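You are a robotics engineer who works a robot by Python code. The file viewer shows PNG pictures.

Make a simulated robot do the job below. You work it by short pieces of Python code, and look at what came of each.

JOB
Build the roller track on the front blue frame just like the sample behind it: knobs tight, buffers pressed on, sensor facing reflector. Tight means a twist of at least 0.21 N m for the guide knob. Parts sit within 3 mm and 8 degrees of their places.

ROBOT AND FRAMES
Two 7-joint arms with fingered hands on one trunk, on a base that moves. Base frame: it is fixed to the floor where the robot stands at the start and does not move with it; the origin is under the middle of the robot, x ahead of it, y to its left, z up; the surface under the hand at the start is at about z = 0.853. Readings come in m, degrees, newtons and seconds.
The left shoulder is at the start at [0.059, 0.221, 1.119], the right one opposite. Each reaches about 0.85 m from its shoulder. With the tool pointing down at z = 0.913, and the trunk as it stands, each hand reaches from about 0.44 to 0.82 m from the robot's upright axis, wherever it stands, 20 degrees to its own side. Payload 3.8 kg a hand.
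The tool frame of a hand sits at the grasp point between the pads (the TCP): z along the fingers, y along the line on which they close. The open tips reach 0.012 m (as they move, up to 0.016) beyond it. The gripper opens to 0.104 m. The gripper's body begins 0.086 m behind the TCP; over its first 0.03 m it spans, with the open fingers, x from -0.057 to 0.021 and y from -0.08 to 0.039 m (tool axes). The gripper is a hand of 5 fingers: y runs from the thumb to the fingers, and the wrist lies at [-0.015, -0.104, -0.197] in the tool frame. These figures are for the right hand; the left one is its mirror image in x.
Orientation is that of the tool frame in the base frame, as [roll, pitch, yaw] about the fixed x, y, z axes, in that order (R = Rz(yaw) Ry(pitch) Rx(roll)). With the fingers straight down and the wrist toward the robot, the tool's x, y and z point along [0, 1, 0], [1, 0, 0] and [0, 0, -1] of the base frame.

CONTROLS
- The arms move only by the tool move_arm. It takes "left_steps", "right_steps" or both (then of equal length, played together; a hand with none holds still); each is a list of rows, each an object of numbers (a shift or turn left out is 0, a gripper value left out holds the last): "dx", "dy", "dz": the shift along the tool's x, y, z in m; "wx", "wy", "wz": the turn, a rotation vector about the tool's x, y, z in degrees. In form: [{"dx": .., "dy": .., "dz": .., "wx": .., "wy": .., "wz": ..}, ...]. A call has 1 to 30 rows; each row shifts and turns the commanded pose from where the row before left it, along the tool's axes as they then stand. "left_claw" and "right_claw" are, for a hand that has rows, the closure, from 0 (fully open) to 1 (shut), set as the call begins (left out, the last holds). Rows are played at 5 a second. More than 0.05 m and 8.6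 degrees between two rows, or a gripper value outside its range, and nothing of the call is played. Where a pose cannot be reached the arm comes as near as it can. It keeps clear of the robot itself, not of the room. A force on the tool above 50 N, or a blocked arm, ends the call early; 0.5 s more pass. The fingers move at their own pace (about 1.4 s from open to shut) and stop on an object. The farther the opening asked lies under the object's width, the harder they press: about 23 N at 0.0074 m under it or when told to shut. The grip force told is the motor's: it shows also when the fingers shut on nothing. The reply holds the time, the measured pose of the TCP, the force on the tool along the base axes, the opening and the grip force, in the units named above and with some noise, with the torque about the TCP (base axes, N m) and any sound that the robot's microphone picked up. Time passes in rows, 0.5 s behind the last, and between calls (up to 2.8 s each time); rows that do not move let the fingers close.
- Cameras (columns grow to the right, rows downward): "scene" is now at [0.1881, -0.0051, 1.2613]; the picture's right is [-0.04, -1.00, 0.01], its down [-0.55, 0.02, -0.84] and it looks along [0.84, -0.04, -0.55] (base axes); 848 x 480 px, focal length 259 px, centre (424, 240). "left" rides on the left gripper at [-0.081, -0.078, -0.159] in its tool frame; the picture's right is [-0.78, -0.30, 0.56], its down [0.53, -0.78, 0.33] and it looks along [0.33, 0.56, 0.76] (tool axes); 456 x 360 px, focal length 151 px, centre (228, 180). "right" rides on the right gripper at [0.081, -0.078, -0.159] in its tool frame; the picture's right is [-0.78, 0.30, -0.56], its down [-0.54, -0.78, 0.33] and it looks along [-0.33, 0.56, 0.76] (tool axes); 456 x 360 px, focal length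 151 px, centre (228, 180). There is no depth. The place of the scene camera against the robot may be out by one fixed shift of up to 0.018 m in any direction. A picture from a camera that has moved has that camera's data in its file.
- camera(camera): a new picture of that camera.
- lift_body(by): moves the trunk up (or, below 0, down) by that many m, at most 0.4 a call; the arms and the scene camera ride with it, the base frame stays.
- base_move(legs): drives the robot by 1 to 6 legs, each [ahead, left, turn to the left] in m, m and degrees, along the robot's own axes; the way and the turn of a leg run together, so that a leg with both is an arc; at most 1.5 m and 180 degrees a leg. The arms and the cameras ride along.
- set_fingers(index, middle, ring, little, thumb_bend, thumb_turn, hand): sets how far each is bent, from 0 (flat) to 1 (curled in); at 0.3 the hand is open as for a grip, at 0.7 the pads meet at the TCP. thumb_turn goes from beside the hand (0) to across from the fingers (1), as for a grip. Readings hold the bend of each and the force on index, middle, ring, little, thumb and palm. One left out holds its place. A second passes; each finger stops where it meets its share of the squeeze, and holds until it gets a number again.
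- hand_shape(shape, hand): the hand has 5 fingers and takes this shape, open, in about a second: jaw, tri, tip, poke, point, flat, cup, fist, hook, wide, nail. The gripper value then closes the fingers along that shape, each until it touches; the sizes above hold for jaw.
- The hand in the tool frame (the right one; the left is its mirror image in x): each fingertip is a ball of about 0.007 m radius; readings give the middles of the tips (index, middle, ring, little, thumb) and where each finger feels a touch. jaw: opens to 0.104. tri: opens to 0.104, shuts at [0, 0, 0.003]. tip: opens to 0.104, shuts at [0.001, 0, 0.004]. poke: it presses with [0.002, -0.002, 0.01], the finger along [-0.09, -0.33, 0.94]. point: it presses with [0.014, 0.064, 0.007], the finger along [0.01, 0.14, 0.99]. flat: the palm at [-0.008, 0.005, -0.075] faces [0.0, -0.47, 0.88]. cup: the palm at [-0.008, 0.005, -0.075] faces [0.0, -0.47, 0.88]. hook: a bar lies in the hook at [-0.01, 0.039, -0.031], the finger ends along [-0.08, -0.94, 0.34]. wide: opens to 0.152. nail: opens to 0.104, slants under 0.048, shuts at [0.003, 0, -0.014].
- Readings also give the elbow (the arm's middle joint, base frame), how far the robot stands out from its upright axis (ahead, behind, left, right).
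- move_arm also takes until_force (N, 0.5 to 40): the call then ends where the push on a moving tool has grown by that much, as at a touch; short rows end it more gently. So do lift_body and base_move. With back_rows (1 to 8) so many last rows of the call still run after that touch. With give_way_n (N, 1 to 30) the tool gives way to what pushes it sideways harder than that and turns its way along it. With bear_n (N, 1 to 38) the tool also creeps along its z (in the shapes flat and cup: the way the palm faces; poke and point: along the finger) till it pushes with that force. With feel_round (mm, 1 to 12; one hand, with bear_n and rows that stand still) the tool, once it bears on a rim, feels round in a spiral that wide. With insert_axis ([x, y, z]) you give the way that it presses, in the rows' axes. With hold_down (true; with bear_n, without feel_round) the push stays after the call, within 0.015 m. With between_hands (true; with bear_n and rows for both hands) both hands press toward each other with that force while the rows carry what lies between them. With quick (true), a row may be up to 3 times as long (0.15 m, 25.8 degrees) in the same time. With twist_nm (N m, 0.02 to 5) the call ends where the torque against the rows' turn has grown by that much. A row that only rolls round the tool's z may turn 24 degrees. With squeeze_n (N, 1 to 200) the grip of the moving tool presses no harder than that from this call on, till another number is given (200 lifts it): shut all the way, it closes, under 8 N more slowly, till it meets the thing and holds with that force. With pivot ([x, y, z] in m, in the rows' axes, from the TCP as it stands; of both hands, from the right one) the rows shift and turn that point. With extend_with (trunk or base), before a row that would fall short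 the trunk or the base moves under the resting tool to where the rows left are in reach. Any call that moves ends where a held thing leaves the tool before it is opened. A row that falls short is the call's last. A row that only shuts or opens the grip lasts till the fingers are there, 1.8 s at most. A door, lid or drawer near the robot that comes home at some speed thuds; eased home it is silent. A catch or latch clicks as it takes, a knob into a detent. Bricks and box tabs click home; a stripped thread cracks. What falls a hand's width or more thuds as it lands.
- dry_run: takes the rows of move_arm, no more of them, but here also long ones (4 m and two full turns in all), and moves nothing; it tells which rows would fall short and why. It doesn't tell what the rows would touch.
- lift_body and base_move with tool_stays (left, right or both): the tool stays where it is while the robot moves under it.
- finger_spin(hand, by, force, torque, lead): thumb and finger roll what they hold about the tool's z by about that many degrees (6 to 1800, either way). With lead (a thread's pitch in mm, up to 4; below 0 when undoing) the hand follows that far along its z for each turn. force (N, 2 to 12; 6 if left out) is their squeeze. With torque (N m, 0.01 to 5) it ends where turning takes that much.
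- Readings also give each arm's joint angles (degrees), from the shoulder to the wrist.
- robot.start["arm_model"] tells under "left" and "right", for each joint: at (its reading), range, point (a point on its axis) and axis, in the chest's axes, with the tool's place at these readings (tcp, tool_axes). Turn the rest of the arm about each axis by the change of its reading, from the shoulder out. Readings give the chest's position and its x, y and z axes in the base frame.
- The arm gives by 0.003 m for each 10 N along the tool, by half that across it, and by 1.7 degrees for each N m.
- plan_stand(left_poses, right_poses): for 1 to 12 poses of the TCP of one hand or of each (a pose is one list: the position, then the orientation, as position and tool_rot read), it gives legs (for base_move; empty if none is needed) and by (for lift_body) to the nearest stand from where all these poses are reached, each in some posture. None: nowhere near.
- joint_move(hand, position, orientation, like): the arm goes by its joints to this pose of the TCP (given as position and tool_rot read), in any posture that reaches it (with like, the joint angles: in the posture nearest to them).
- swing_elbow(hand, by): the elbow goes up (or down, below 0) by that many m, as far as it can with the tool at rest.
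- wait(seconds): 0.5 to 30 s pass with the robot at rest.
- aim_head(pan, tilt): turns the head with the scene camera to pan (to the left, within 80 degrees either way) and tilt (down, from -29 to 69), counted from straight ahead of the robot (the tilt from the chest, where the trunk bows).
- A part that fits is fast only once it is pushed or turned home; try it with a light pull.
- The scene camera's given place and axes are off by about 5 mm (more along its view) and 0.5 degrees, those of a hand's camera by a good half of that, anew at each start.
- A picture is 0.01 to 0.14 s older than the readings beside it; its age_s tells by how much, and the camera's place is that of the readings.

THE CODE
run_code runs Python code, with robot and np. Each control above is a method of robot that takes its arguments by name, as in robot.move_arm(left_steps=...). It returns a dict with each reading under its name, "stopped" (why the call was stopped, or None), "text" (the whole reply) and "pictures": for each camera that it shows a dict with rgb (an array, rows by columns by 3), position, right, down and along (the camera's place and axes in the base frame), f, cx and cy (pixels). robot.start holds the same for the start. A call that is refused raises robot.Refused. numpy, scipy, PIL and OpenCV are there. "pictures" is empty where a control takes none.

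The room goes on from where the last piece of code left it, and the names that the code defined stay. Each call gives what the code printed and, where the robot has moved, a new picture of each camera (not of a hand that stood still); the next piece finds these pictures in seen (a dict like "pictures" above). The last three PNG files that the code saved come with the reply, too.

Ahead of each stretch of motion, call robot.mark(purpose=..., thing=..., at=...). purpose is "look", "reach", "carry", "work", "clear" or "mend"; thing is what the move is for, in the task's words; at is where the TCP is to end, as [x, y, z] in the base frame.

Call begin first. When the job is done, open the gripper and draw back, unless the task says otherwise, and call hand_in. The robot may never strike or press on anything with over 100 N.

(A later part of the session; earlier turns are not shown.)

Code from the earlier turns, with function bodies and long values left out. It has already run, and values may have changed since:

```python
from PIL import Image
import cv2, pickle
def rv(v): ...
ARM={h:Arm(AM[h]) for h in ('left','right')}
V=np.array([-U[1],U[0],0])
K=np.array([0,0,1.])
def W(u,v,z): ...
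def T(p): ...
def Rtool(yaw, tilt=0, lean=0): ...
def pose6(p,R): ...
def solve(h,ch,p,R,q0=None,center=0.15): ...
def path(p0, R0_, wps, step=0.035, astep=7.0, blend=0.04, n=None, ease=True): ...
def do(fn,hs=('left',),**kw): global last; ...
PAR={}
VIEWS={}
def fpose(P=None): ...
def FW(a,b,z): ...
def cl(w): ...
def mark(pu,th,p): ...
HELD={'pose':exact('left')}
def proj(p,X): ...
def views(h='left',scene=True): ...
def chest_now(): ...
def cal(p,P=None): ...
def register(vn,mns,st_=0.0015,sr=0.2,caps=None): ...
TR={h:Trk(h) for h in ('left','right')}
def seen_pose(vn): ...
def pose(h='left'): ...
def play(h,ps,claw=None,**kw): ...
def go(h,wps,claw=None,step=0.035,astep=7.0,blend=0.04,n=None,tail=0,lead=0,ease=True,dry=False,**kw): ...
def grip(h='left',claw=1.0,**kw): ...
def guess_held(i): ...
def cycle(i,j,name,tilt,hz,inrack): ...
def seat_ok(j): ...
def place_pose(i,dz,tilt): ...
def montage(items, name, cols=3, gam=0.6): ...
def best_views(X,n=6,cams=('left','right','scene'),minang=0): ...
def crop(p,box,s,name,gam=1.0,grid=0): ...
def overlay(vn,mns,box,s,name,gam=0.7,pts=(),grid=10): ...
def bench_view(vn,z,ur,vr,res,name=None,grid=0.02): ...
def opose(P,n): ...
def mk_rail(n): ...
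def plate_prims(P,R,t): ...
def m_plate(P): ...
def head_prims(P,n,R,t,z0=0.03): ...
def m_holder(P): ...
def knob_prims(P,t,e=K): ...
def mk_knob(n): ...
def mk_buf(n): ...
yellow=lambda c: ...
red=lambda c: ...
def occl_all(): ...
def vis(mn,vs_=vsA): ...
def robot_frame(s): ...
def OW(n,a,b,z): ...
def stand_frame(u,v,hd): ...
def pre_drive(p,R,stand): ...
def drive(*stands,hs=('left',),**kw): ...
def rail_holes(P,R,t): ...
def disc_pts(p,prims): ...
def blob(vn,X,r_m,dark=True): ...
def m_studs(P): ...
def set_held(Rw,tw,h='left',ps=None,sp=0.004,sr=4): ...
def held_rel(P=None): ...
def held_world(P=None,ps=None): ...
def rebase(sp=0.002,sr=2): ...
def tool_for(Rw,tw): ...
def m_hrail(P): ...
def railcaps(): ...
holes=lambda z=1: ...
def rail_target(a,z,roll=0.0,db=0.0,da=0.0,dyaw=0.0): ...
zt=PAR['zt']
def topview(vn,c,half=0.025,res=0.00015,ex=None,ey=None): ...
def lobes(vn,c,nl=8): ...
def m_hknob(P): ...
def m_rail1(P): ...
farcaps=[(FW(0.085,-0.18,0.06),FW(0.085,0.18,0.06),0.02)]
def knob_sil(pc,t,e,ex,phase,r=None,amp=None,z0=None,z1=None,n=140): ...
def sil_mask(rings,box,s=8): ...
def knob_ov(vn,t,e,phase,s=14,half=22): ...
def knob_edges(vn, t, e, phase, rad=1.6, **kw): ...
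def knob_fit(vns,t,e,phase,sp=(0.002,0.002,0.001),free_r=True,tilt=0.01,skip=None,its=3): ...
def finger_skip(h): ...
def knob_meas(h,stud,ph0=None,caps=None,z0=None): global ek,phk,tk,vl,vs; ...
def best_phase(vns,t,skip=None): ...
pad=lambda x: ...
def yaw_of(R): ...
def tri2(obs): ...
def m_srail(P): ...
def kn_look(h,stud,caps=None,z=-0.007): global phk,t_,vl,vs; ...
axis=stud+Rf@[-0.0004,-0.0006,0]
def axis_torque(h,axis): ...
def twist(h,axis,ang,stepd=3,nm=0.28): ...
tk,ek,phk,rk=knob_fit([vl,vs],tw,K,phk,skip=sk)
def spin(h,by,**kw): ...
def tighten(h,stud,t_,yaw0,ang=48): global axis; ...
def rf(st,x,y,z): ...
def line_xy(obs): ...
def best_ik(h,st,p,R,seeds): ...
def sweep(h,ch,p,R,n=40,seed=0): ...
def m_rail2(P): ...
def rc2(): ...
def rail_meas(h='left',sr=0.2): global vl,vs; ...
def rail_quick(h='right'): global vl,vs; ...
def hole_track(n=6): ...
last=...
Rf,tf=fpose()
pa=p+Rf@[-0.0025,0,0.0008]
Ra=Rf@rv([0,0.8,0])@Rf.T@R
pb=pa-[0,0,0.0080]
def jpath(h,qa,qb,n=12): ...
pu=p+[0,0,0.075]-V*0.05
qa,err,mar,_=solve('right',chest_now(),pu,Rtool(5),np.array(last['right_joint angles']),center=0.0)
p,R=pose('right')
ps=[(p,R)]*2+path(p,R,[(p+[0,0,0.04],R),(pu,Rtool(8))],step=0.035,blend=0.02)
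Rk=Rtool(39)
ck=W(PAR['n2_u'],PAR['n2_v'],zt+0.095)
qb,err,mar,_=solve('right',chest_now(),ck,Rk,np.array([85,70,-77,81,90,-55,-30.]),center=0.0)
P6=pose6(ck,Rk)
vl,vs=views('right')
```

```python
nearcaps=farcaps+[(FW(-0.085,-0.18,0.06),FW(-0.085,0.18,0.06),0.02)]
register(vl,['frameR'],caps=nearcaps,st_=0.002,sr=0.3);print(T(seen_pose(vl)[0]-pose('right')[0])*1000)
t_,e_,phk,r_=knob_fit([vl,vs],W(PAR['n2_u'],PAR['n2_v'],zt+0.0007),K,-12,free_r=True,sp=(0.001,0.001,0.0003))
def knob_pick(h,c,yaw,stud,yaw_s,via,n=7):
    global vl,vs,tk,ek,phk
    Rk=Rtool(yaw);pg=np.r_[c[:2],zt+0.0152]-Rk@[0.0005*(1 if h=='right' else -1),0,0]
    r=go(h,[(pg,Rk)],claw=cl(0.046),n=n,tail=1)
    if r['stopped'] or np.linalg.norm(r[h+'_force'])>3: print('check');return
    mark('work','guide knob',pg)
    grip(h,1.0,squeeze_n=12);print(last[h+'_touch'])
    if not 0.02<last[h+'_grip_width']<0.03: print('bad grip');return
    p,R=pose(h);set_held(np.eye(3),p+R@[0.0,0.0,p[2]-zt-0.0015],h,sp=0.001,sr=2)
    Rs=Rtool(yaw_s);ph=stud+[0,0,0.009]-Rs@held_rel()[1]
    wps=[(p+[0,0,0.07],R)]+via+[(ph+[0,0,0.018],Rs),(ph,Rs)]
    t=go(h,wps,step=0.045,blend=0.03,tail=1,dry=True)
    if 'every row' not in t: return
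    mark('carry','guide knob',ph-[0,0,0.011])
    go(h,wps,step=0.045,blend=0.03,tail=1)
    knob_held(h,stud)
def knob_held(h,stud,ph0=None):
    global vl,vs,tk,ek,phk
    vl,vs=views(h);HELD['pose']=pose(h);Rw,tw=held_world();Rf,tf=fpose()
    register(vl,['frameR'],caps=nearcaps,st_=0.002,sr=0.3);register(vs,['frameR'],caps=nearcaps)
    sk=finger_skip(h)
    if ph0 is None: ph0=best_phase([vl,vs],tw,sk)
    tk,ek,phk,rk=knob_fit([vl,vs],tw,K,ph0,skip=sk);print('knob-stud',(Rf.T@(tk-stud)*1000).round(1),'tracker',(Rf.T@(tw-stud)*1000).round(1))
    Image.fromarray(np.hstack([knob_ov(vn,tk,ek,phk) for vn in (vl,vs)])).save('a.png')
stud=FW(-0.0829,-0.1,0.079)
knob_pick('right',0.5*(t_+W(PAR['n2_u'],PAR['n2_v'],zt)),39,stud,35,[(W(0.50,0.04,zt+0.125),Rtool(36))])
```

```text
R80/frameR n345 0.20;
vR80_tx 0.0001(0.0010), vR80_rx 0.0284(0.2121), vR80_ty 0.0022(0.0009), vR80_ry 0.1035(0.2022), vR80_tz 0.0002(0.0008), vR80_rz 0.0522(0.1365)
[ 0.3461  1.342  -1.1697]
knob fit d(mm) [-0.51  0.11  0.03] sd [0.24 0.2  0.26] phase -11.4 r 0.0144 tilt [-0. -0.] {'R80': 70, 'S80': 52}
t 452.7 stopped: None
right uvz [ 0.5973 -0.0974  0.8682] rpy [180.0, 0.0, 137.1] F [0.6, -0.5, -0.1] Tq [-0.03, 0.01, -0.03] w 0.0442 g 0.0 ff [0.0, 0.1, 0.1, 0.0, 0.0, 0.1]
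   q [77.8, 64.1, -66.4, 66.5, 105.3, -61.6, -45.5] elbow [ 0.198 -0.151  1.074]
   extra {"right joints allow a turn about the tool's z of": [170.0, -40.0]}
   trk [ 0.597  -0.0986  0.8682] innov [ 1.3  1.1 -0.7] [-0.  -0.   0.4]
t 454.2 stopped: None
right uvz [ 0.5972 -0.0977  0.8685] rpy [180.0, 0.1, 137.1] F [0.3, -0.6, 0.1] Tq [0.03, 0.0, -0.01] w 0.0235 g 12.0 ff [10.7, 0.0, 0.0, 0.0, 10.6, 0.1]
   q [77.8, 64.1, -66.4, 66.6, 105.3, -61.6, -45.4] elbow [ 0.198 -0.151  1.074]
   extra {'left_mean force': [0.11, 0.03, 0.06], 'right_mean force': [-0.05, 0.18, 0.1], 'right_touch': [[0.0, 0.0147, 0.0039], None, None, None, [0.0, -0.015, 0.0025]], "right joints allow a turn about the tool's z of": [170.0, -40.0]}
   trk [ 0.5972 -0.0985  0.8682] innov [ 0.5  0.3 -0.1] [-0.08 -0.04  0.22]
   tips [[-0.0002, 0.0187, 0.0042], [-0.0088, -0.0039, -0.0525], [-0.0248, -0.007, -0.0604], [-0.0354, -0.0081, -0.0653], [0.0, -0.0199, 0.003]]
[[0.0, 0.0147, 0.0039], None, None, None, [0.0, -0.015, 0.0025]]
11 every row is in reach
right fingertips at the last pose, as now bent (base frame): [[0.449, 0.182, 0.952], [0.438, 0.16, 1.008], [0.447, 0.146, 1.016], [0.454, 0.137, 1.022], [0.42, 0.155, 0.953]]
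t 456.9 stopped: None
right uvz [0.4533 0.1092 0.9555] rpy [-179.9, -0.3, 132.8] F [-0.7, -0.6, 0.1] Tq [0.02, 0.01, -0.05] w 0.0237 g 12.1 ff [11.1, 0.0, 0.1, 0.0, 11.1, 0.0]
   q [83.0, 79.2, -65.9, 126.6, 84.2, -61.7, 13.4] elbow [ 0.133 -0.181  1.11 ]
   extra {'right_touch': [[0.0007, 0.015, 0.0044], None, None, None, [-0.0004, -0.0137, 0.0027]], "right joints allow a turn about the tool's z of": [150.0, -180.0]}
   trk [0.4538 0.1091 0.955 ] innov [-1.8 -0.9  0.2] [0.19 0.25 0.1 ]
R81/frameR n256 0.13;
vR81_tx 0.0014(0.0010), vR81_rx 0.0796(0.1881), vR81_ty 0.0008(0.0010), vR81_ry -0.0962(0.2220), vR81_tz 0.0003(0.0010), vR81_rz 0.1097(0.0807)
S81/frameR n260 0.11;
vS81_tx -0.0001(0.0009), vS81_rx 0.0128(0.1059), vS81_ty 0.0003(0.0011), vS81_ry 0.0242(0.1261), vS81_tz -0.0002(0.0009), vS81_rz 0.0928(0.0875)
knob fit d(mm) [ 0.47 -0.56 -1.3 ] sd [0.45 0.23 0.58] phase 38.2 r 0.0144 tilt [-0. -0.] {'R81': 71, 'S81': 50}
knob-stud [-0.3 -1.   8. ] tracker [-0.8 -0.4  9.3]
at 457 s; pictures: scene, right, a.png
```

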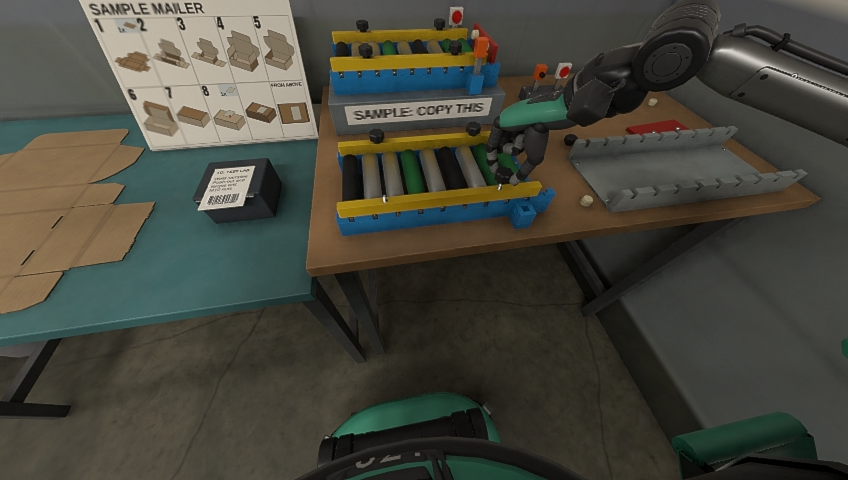

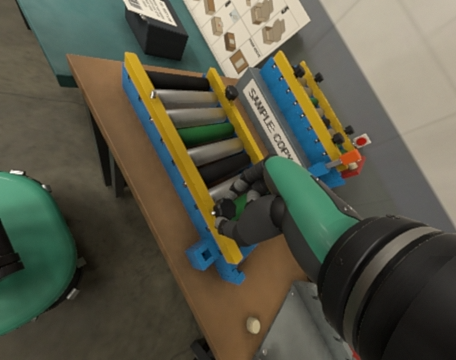

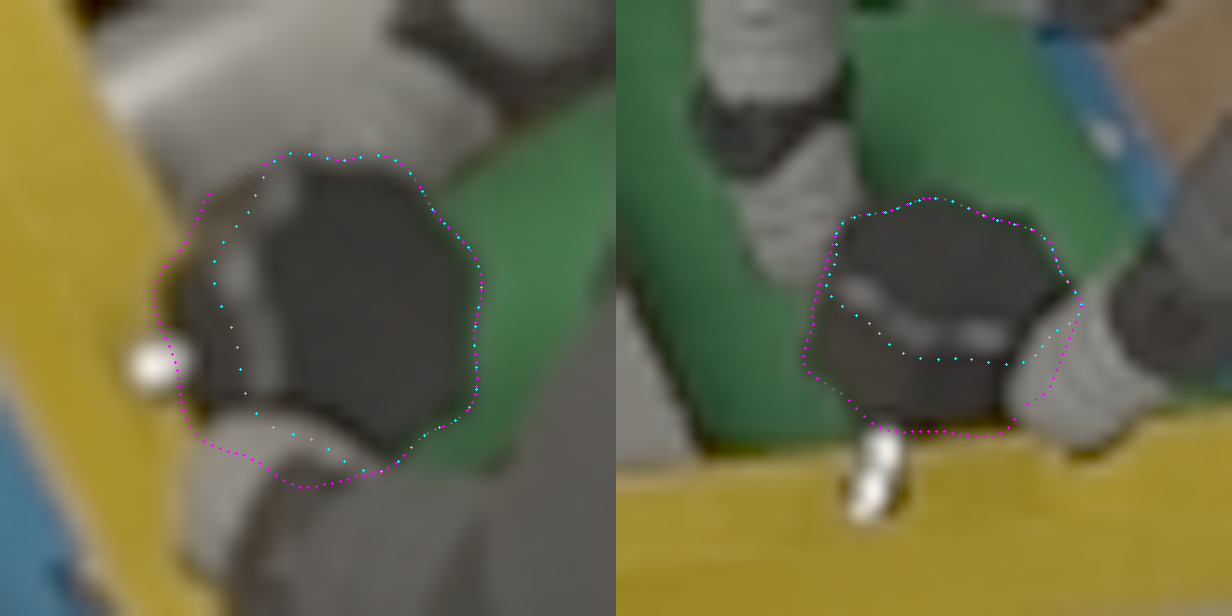

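```python
def knob_set(h,stud,off=(0,-0.0003)):
    Rf,tf=fpose();set_held(np.eye(3),tk,h,sp=0.001,sr=2)
    p,R=pose(h);tgt=stud+Rf@[off[0],off[1],0]
    pa=p+(tgt+[0,0,0.004]-tk);pb=pa-[0,0,0.012]
    r=play(h,[(pa,R)]+path(pa,R,[(pb,R)],n=8,ease=False),until_force=3)
    knob_held(h,stud,phk)
knob_set('right',stud)
```

```text
t 458.4 stopped: stopped in row 5 (right hand): the force on the tool changed by as much as was asked; the commanded pose now lies on the row's line, as far along as the tool got
right uvz [0.4524 0.1102 0.9502] rpy [-180.0, -0.3, 132.8] F [-0.2, -0.2, 1.7] Tq [-0.02, 0.01, 0.0] w 0.0238 g 11.8 ff [11.7, 0.0, 0.0, 0.0, 11.6, 0.0]
   q [82.2, 78.9, -66.2, 126.7, 83.1, -61.0, 13.8] elbow [ 0.134 -0.183  1.102]
   extra {'right_touch': [[0.0019, 0.0153, 0.004], None, None, None, [0.0022, -0.014, 0.0026]], "right joints allow a turn about the tool's z of": [150.0, -190.0], 'stopped in row 5 (right hand)': "the force on the tool changed by as much as was asked; the commanded pose now lies on the row's line, as far along as the tool got"}
   trk [0.4535 0.1102 0.9497] innov [-1.4  1.1 -0.6] [0.18 0.11 0.06]
R82/frameR n264 0.13;
vR82_tx 0.0010(0.0010), vR82_rx 0.0946(0.1912), vR82_ty -0.0004(0.0011), vR82_ry -0.0262(0.2217), vR82_tz -0.0001(0.0010), vR82_rz 0.0957(0.0803)
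S82/frameR n260 0.12;
vS82_tx -0.0001(0.0009), vS82_rx 0.0028(0.1058), vS82_ty 0.0004(0.0011), vS82_ry 0.0196(0.1268), vS82_tz -0.0002(0.0009), vS82_rz 0.0923(0.0871)
knob fit d(mm) [ 0.44  2.   -0.76] sd [0.47 0.21 0.61] phase 37.4 r 0.0144 tilt [-0. -0.] {'R82': 70, 'S82': 51}
knob-stud [-0.2  2.2  1.9] tracker [-0.6  0.2  2.7]
at 458 s; pictures: scene, right, a.png
```

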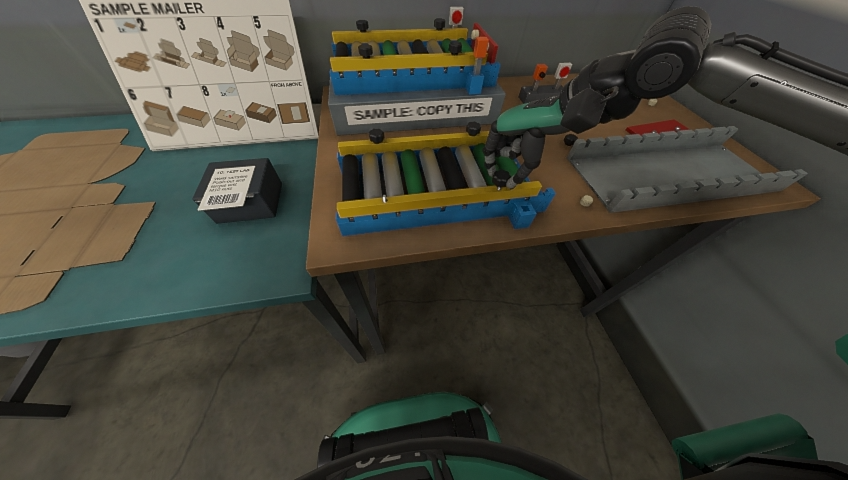

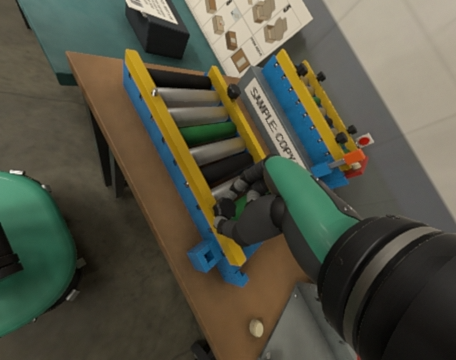

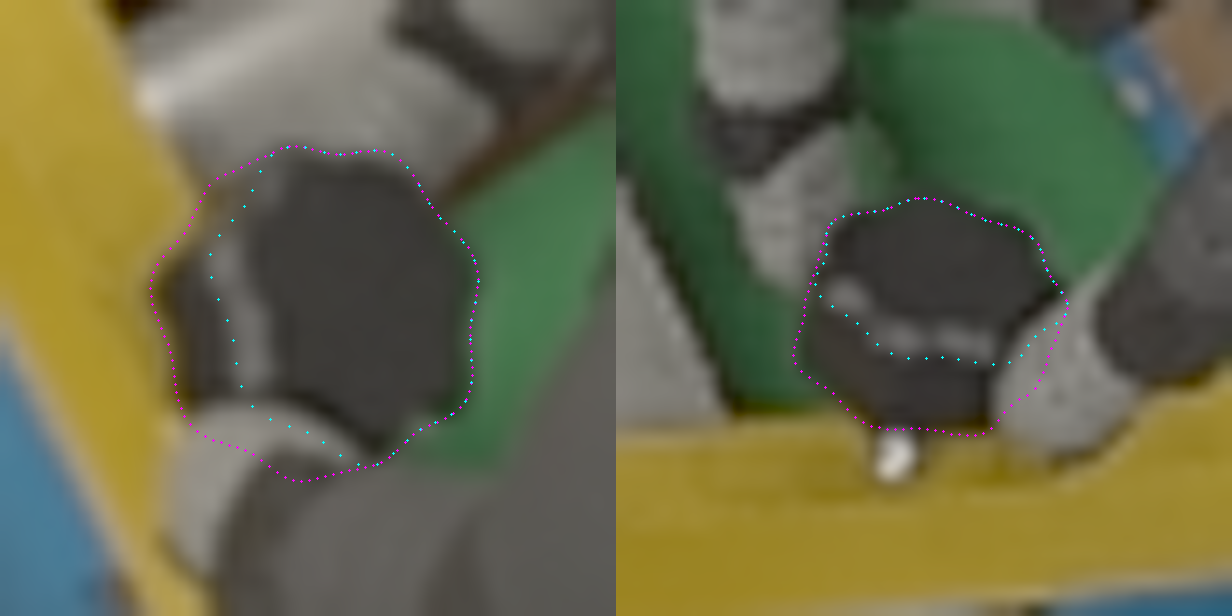

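```python
for vn in ('S80',): register(vn,['frameR'],caps=nearcaps)
ims=[]
for vn,b in (('S80',-0.1),('S57',-0.1),('R57',-0.1),('R74',-0.1),('S80',0.1),('S57',0.1),('R57',0.1),('R81',0.1)):
    pc=cal(VIEWS[vn]);c=proj(pc,FW(-0.0829,b,0.072))[0];box=np.array([c[0]-13,c[1]-13,c[0]+13,c[1]+13]).astype(int)
    a=crop(pc,box,17,None,0.8)
    for z in (0.0702,0.079,0.082):
        an=np.linspace(0,2*np.pi,24);X=np.array([FW(-0.0829+0.003*np.cos(t),b+0.003*np.sin(t),z) for t in an])
        for x,y in (proj(pc,X)-box[:2])*17: cv2.circle(a,(int(x),int(y)),1,(255,0,0) if z!=0.079 else (0,0,255),-1)
    cv2.putText(a,vn,(5,20),0,0.6,(255,255,255),1);ims.append(a[:442,:442])
Image.fromarray(np.vstack([np.hstack(ims[:4]),np.hstack(ims[4:])])).save('a.png')
```

```text
S80/frameR n269 0.11;
vS80_tx -0.0002(0.0009), vS80_rx 0.0023(0.1050), vS80_ty 0.0004(0.0011), vS80_ry 0.0235(0.1239), vS80_tz -0.0002(0.0009), vS80_rz 0.0980(0.0848)
at 458 s; pictures: a.png
```

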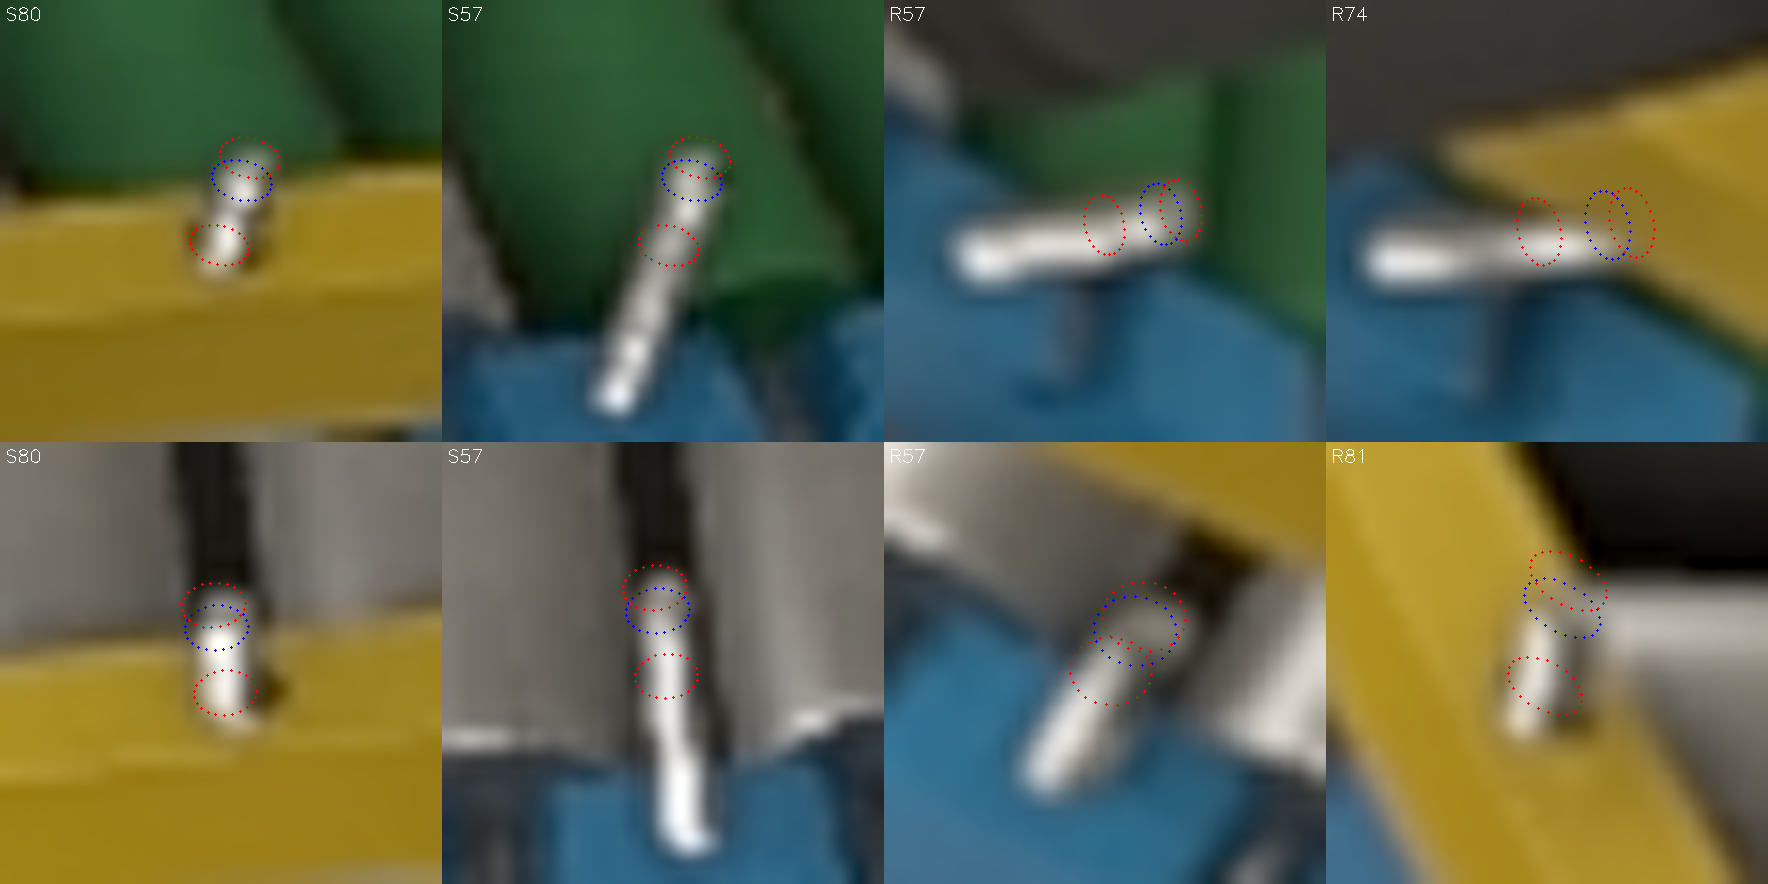

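```python
print(last['right_fingertips'])
p,R=pose('right');Rf,tf=fpose()
mark('mend','guide knob',p-[0,0,0.004])
play('right',path(p,R,[(p+Rf@[0.0002,-0.0018,0.0025],R)],n=2))
print(last['right_fingertips'])
knob_held('right',stud,phk)
t2,e2,ph2,r2=knob_fit([vl,vs],tk,K,phk,skip=finger_skip('right'),tilt=5);print((Rf.T@(t2-stud)*1000).round(1),T(e2).round(3))
ims=[knob_ov(vn,tk,ek,phk) for vn in (vl,vs)]+[knob_ov(vn,t2,e2,ph2) for vn in (vl,vs)]
Image.fromarray(np.vstack([np.hstack(ims[:2]),np.hstack(ims[2:])])).save('a.png')
```

```text
[[0.0008, 0.0192, 0.0043], [-0.0082, -0.0033, -0.0593], [-0.024, -0.0039, -0.0669], [-0.0373, -0.0052, -0.0706], [0.002, -0.0197, 0.0038]]
t 459.1 stopped: None
right uvz [0.4543 0.1088 0.9523] rpy [-179.9, -0.4, 132.7] F [0.1, -0.5, -0.2] Tq [0.02, -0.02, 0.0] w 0.0237 g 12.0 ff [11.7, 0.1, 0.0, 0.0, 11.5, 0.0]
   q [82.3, 79.1, -66.0, 126.4, 83.7, -61.2, 13.3] elbow [ 0.13  -0.182  1.105]
   extra {'right_touch': [[0.0002, 0.0154, 0.0036], None, None, None, [0.0016, -0.0134, 0.0032]], "right joints allow a turn about the tool's z of": [150.0, -180.0]}
   trk [0.454  0.1085 0.952 ] innov [ 0.7  0.1 -0.3] [ 0.16  0.21 -0.05]
[[0.0008, 0.0192, 0.0043], [-0.0082, -0.0033, -0.0593], [-0.024, -0.0039, -0.0669], [-0.0373, -0.0052, -0.0706], [0.0015, -0.0194, 0.0031]]
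R83/frameR n256 0.11;
vR83_tx 0.0000(0.0010), vR83_rx 0.1082(0.1916), vR83_ty 0.0006(0.0011), vR83_ry 0.0610(0.2214), vR83_tz -0.0004(0.0010), vR83_rz 0.2024(0.0828)
S83/frameR n263 0.12;
vS83_tx -0.0002(0.0009), vS83_rx 0.0073(0.1067), vS83_ty 0.0004(0.0011), vS83_ry 0.0191(0.1283), vS83_tz -0.0002(0.0009), vS83_rz 0.1000(0.0878)
knob fit d(mm) [ 0.75  1.3  -1.74] sd [0.47 0.23 0.59] phase 37.2 r 0.0145 tilt [-0. -0.] {'R83': 67, 'S83': 49}
knob-stud [ 0.6 -0.3  3.3] tracker [-0.2 -1.6  5. ]
knob fit d(mm) [ 0.35 -0.56 -0.03] sd [0.57 0.51 0.53] phase 37.0 r 0.0144 tilt [-3.1 -1.6] {'R83': 65, 'S83': 49}
[ 0.9 -0.9  3.3] [-0.029  0.055  0.998]
at 459 s; pictures: scene, a.png
```

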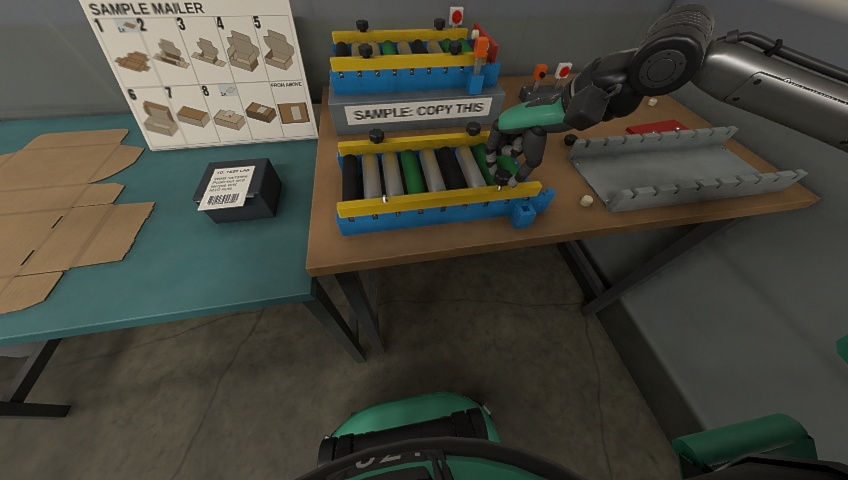

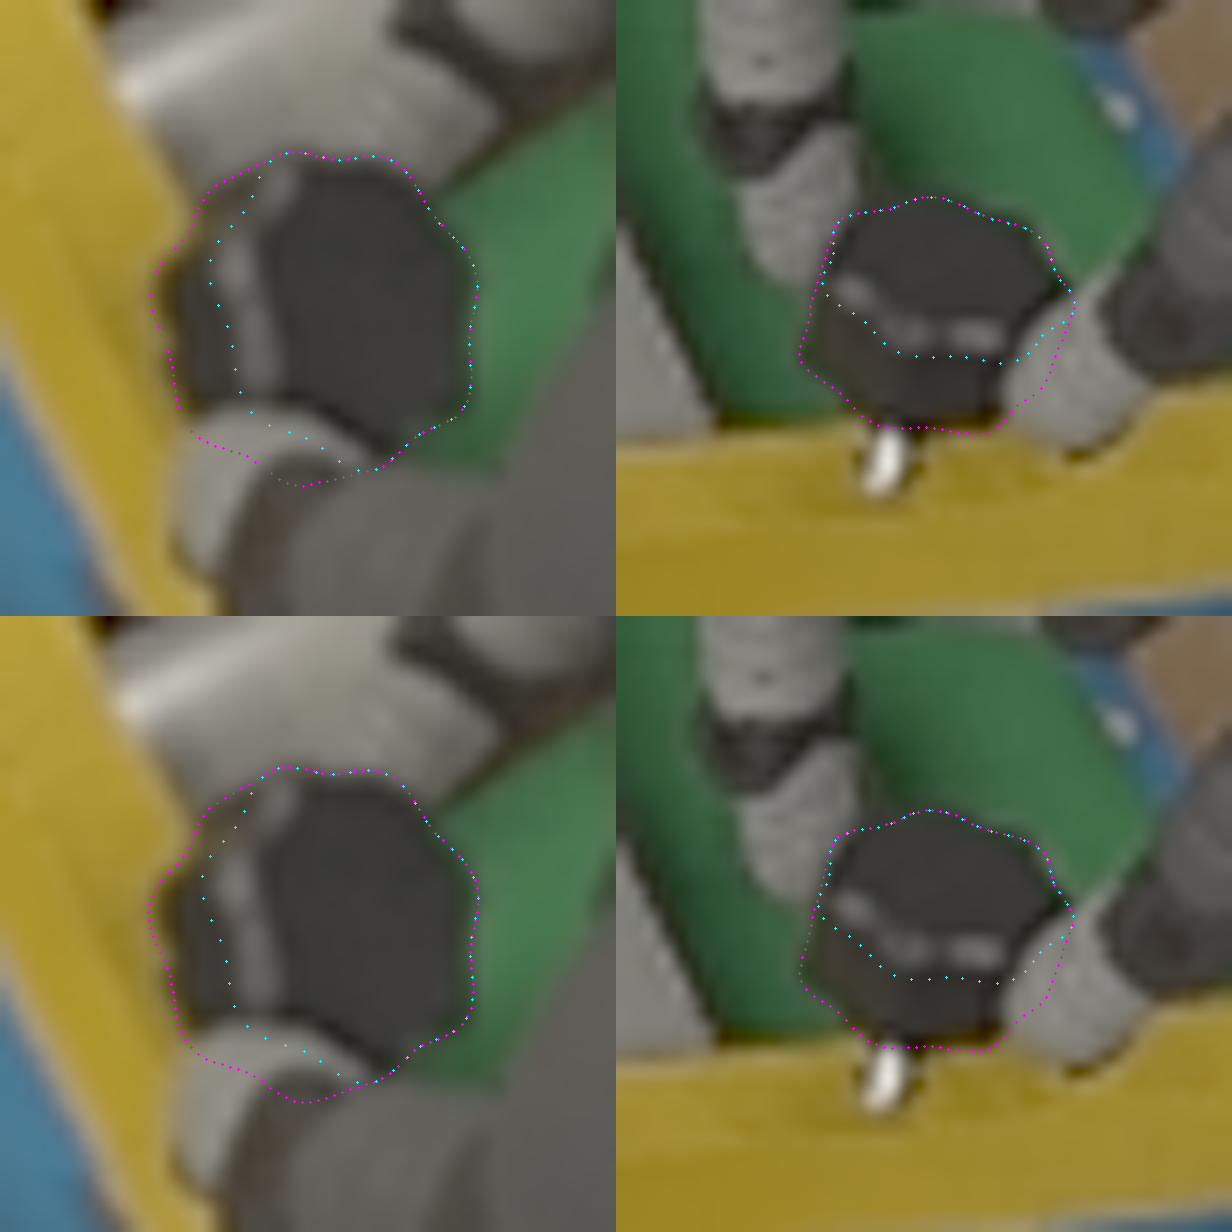

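```python
for vns,zk in (([vl,vs],0.0053),(['R81','S81'],0.0084),(['R82','S82'],0.003)):
    for vv in (vns,vns[:1],vns[1:]):
        t2,e2,ph2,r2=knob_fit(vv,stud+[0,0,zk],K,37.5,skip=finger_skip('right'),sp=(0.002,0.002,0.0002));print('   ',vv,(Rf.T@(t2-stud)*1000).round(1))
print(Rf.T@(seen_pose(vl)[0]-stud),Rf.T@(pose('right')[0]-stud))
```

```text
knob fit d(mm) [-0.17  0.01 -0.84] sd [0.46 0.23 0.59] phase 37.5 r 0.0144 tilt [-0. -0.] {'R83': 67, 'S83': 49}
    ['R83', 'S83'] [-0.2  0.   4.5]
knob fit d(mm) [-0.62  0.04 -0.01] sd [0.27 0.21 0.2 ] phase 36.1 r 0.0142 tilt [-0.  0.] {'R83': 66}
    ['R83'] [-0.6  0.   5.3]
knob fit d(mm) [-1.96  0.9  -0.01] sd [0.48 0.36 0.2 ] phase 40.3 r 0.0146 tilt [-0. -0.] {'S83': 49}
    ['S83'] [-2.   0.9  5.3]
knob fit d(mm) [-0.42 -0.84 -0.08] sd [0.26 0.18 0.23] phase 38.6 r 0.0142 tilt [-0. -0.] {'R81': 71, 'S81': 50}
    ['R81', 'S81'] [-0.4 -0.8  8.3]
knob fit d(mm) [-0.59 -0.87 -0.01] sd [0.25 0.2  0.2 ] phase 37.1 r 0.0141 tilt [-0.  0.] {'R81': 71}
    ['R81'] [-0.6 -0.9  8.4]
knob fit d(mm) [-0.85 -0.79  0.  ] sd [0.49 0.36 0.2 ] phase 39.7 r 0.0148 tilt [-0. -0.] {'S81': 51}
    ['S81'] [-0.9 -0.8  8.4]
knob fit d(mm) [-0.89  2.29 -0.14] sd [0.28 0.18 0.3 ] phase 37.2 r 0.0143 tilt [-0. -0.] {'R82': 70, 'S82': 49}
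    ['R82', 'S82'] [-0.9  2.3  2.9]
knob fit d(mm) [-0.95  2.28 -0.01] sd [0.24 0.19 0.2 ] phase 36.4 r 0.0142 tilt [-0. -0.] {'R82': 68}
    ['R82'] [-0.9  2.3  3. ]
knob fit d(mm) [-1.35  2.59 -0.01] sd [0.44 0.4  0.2 ] phase 41.9 r 0.0148 tilt [-0. -0.] {'S82': 51}
    ['S82'] [-1.3  2.6  3. ]
[ 0.0001 -0.      0.0187] [-0.0006 -0.0011  0.0197]
at 459 s; pictures: none, as the robot has not moved
```

```python
p,R=pose('right')
pa=p+Rf@[0.0003,-0.0009,-0.0005];pb=pa-[0,0,0.010]
mark('carry','guide knob',pb+[0,0,0.002])
r=play('right',[(pa,R)]+path(pa,R,[(pb,R)],n=8,ease=False),until_force=3.5)
print(last['right_fingertips'])
knob_held('right',stud,phk)
```

```text
t 461.7 stopped: stopped in row 9 (right hand): the force on the tool changed by as much as was asked; the commanded pose now lies on the row's line, as far along as the tool got
right uvz [0.454  0.1081 0.9449] rpy [179.9, -0.4, 132.8] F [-0.7, 2.4, 1.3] Tq [0.04, -0.06, 0.0] w 0.0233 g 11.9 ff [12.6, 0.1, 0.1, 0.0, 10.9, 0.0]
   q [81.3, 79.5, -66.4, 126.5, 82.9, -59.8, 13.1] elbow [ 0.132 -0.181  1.105]
   extra {'right_touch': [[0.0011, 0.0153, 0.0044], None, None, None, [0.0002, -0.0147, 0.0028]], "right joints allow a turn about the tool's z of": [150.0, -190.0], 'stopped in row 9 (right hand)': "the force on the tool changed by as much as was asked; the commanded pose now lies on the row's line, as far along as the tool got"}
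   trk [0.4544 0.1078 0.9442] innov [ 0.3  0.6 -0.8] [0.25 0.01 0.08]
[[0.0008, 0.0192, 0.0043], [-0.0082, -0.0033, -0.0593], [-0.024, -0.0039, -0.0669], [-0.0373, -0.0052, -0.0706], [0.0015, -0.0194, 0.0031]]
R84/frameR n264 0.11;
vR84_tx 0.0003(0.0010), vR84_rx 0.0005(0.1851), vR84_ty -0.0001(0.0010), vR84_ry 0.0967(0.2218), vR84_tz -0.0006(0.0009), vR84_rz 0.0544(0.0794)
S84/frameR n257 0.12;
vS84_tx -0.0002(0.0009), vS84_rx 0.0110(0.1067), vS84_ty 0.0003(0.0011), vS84_ry 0.0287(0.1283), vS84_tz -0.0002(0.0009), vS84_rz 0.0881(0.0878)
knob fit d(mm) [ 0.84  0.92 -1.87] sd [0.48 0.25 0.63] phase 37.5 r 0.0145 tilt [-0. -0.] {'R84': 67, 'S84': 42}
knob-stud [ 1.1 -1.4 -4.7] tracker [ 0.2 -2.3 -2.8]
at 462 s; pictures: scene, right, a.png
```

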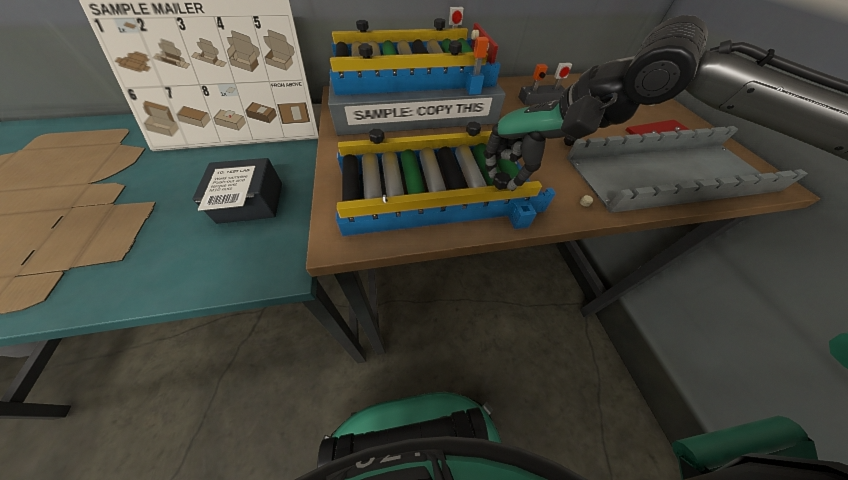

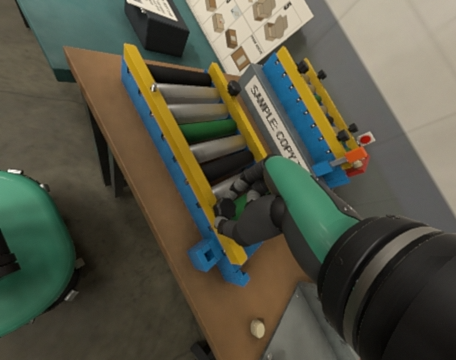

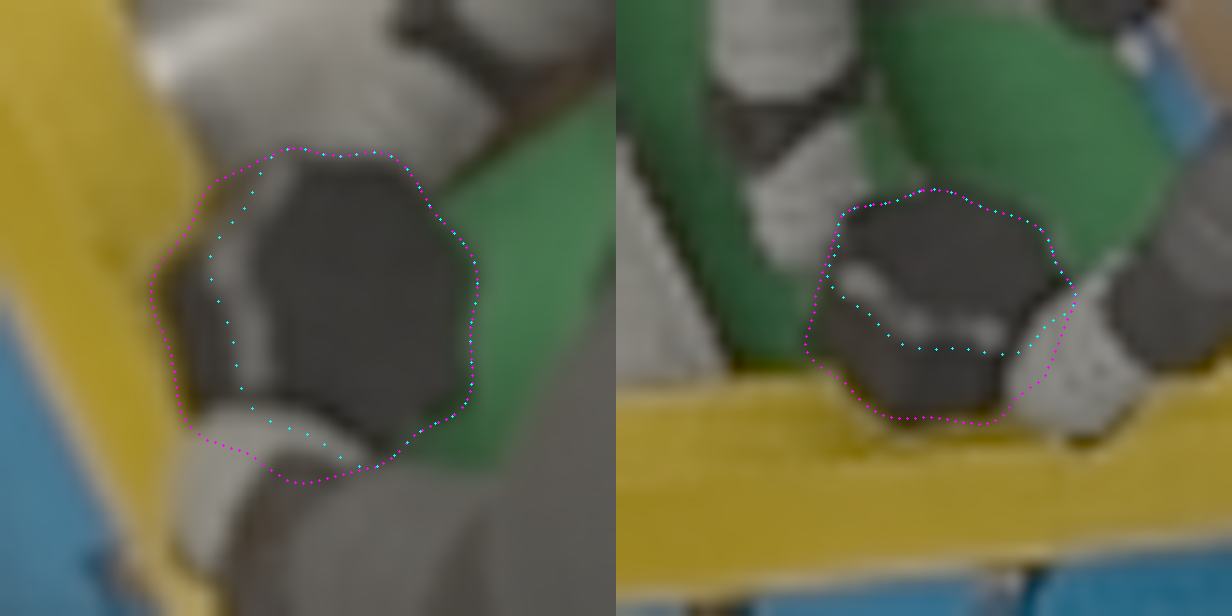

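```python
p,R=pose('right');mark('work','guide knob',p-[0,0,0.0045])
spin('right',960,lead=1.3,force=6)
def kn_look(h,stud,caps=None,z=-0.0065,sz=0.003):
    global vl,vs,phk,t_
    caps=caps or nearcaps;Rf,tf=fpose()
    vl,vs=views(h);register(vl,['frameR'],caps=caps,st_=0.002,sr=0.3);register(vs,['frameR'],caps=caps)
    c=stud+Rf@[-0.0002,-0.0007,z]
    sk=finger_skip(h);ph0=best_phase([vl,vs],c,sk)
    t_,e_,phk,r_=knob_fit([vl,vs],c,K,ph0,free_r=True,sp=(0.0002,0.0003,sz),skip=sk);print('knob',(Rf.T@(t_-stud)*1000).round(1),'phase',round(phk%51.43,1))
    Image.fromarray(np.hstack([knob_ov(vn,t_,K,phk) for vn in (vl,vs)])).save('a.png')
kn_look('right',stud)
```

```text
t 507.4 stopped: None
right uvz [0.4553 0.1071 0.941 ] rpy [-179.9, -0.4, 132.8] F [0.0, 0.0, -0.3] Tq [0.03, 0.01, 0.0] w 0.0308 g 0.0 ff [0.1, 0.1, 0.0, 0.0, 0.1, 0.0]
   q [80.9, 79.5, -66.6, 126.5, 82.5, -59.5, 13.1] elbow [ 0.13  -0.181  1.104]
   extra {'fingers rolled': 960.0, 'strokes': 23}
['clock: 507.4', 'fingers rolled: 960.0', 'strokes: 23']
[[0.0067, 0.0223, 0.0038], [-0.0076, -0.0027, -0.0523], [-0.0249, -0.0062, -0.0593], [-0.0377, -0.0057, -0.0653], [-0.0045, -0.0222, 0.0037]]
[0.4554 0.107  0.9404] 35.1
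R85/frameR n269 0.12;
vR85_tx 0.0000(0.0009), vR85_rx 0.0802(0.1855), vR85_ty 0.0004(0.0010), vR85_ry 0.0839(0.2209), vR85_tz -0.0009(0.0009), vR85_rz 0.0453(0.0793)
S85/frameR n252 0.11;
vS85_tx -0.0001(0.0010), vS85_rx 0.0159(0.1073), vS85_ty 0.0004(0.0011), vS85_ry 0.0312(0.1290), vS85_tz -0.0001(0.0009), vS85_rz 0.0995(0.0882)
knob fit d(mm) [ 0.4   0.04 -0.36] sd [0.44 0.2  0.6 ] phase 17.3 r 0.0142 tilt [-0.  0.] {'R85': 66, 'S85': 43}
knob [ 0.2 -0.7 -6.9] phase 17.3
at 507 s; pictures: scene, right, a.png
```

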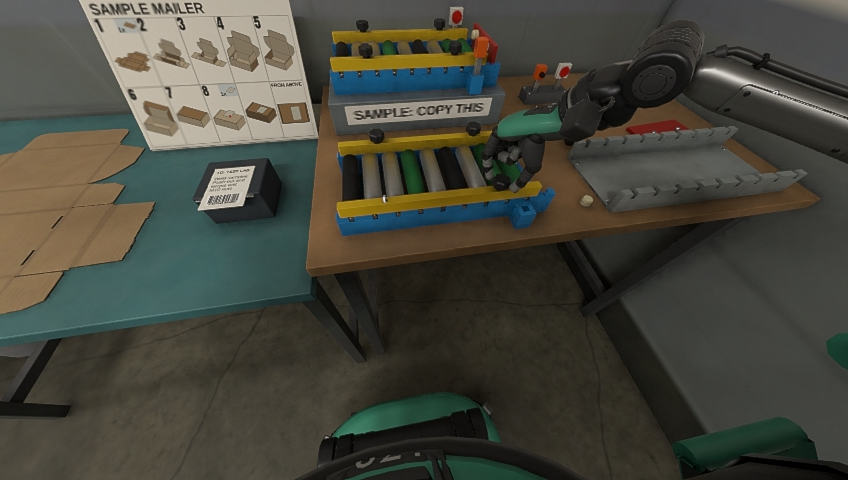

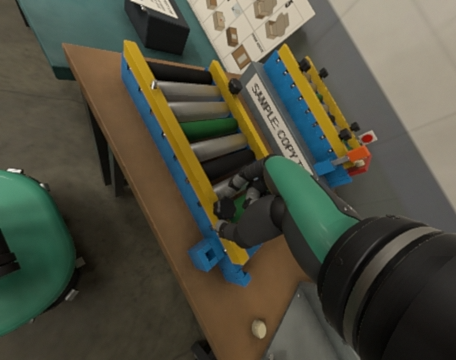

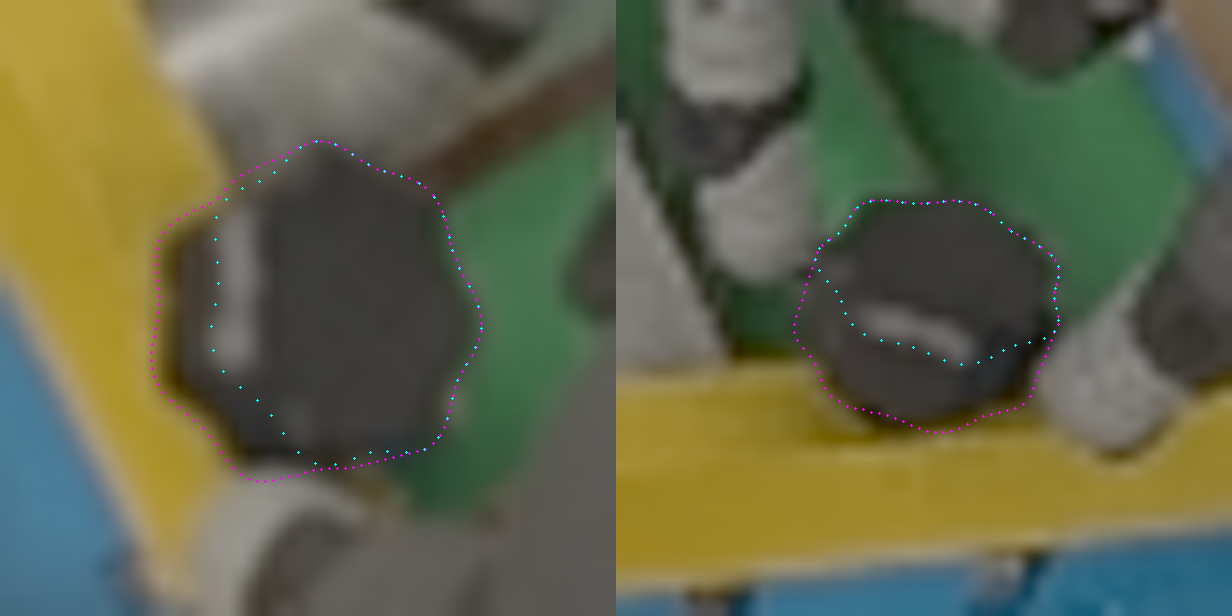

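```python
def tighten(h,stud,t_,yaw0,ang=48,stepd=4):
    global axis
    p,R=pose(h);off=seen_pose(vl)[0]-p
    axis=np.r_[t_[:2]-0.5*off[:2],stud[2]];pk=axis+[0,0,0.0088];R0=Rtool(yaw0)
    mark('reach','guide knob',pk)
    play(h,path(p,R,[(pk+[0,0,0.021],R0)],n=max(2,int(np.ceil(abs(yaw0-yaw_of(R))/8)))))
    do('hand_shape',hs=(h,),shape='tri',hand=h)
    go(h,[(pk,R0)],claw=cl(0.042),n=4)
    mark('work','guide knob',pk)
    grip(h,1.0,squeeze_n=200);print(last[h+'_touch'],last[h+'_mean force'])
    return twist(h,axis,ang,stepd=stepd,nm=0.27)
r=tighten('right',stud,t_,58,ang=120)
```

```text
t 508.4 stopped: None
right uvz [0.4534 0.1085 0.9619] rpy [179.8, 0.2, 155.8] F [-0.9, -0.7, -0.7] Tq [0.0, 0.0, 0.03] w 0.0318 g 0.0 ff [0.0, 0.1, 0.0, 0.0, 0.0, 0.0]
   q [81.4, 76.3, -63.0, 118.1, 101.7, -64.4, -19.0] elbow [ 0.146 -0.175  1.106]
   extra {"right joints allow a turn about the tool's z of": [190.0, -160.0]}
   trk [0.4541 0.1086 0.962 ] innov [-1.4  0.1 -0.4] [ 0.06 -0.28  0.1 ]
t 509.3 stopped: None
right uvz [0.4535 0.1083 0.9615] rpy [179.9, 0.3, 155.6] F [-1.0, 0.5, 0.4] Tq [0.0, -0.02, 0.0] w 0.1023 g 0.1 ff [0.0, 0.1, 0.0, 0.0, 0.0, 0.1]
   q [81.4, 76.3, -63.1, 118.0, 101.6, -64.4, -18.8] elbow [ 0.146 -0.175  1.106]
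t 510.6 stopped: None
right uvz [0.4538 0.1079 0.9404] rpy [180.0, 0.2, 155.6] F [0.7, -0.2, 0.1] Tq [0.01, 0.0, -0.01] w 0.0469 g 7.3 ff [0.1, 0.1, 0.0, 0.1, 0.0, 0.0]
   q [79.0, 76.7, -64.2, 118.3, 100.2, -61.7, -19.8] elbow [ 0.145 -0.179  1.101]
   extra {"right joints allow a turn about the tool's z of": [170.0, -160.0]}
   trk [0.4545 0.1085 0.9409] innov [-0.9 -0.3 -0.9] [-0.11 -0.17 -0.1 ]
t 512.3 stopped: None
right uvz [0.4538 0.1076 0.9399] rpy [179.9, 0.3, 155.6] F [0.1, -0.8, 0.1] Tq [0.05, 0.01, 0.0] w 0.0229 g 22.7 ff [9.3, 9.2, 0.0, 0.0, 19.9, 0.0]
   q [79.0, 76.7, -64.2, 118.3, 100.2, -61.5, -19.9] elbow [ 0.145 -0.179  1.101]
   extra {'left_mean force': [-0.13, -0.03, 0.06], 'right_mean force': [0.06, -0.08, 0.01], 'right_touch': [[0.0072, 0.0141, 0.004], [-0.0069, 0.0134, 0.0031], None, None, [0.0002, -0.0137, 0.0021]], "right joints allow a turn about the tool's z of": [170.0, -160.0]}
   trk [0.4544 0.108  0.9405] innov [-0.4 -1.9 -1.2] [-0.07 -0.25 -0.06]
   tips [[0.0089, 0.0178, 0.003], [-0.0099, 0.019, 0.0035], [-0.0236, -0.0073, -0.0592], [-0.0348, -0.007, -0.0657], [-0.0001, -0.0185, 0.0018]]
[[0.0072, 0.0141, 0.004], [-0.0069, 0.0134, 0.0031], None, None, [0.0002, -0.0137, 0.0021]] [0.06, -0.08, 0.01]
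t 518.8 stopped: None
right uvz [0.455  0.1093 0.9405] rpy [179.9, 0.1, 35.5] F [-0.2, -3.7, 0.1] Tq [-0.01, -0.04, 0.01] w 0.0216 g 22.6 ff [13.1, 12.5, 0.0, 0.1, 17.9, 0.0]
   q [103.3, 50.2, -90.9, 121.6, 64.2, -115.1, 127.0] elbow [ 0.26  -0.106  1.133]
   extra {'right_touch': [[0.0067, 0.0149, 0.0034], [-0.0079, 0.0153, 0.0043], None, None, [-0.0002, -0.0126, 0.0028]], "right joints allow a turn about the tool's z of": [50.0, -280.0]}
   trk [0.4546 0.1093 0.9406] innov [0.8 0.5 0. ] [-0.05 -0.02 -0.14]
   tips [[0.0077, 0.0178, 0.0039], [-0.0096, 0.0174, 0.0044], [-0.0254, -0.0039, -0.0647], [-0.0367, -0.0054, -0.0696], [0.0008, -0.0178, 0.002]] turned 120.1 axis torque 0.01
at 519 s; pictures: scene, right
```

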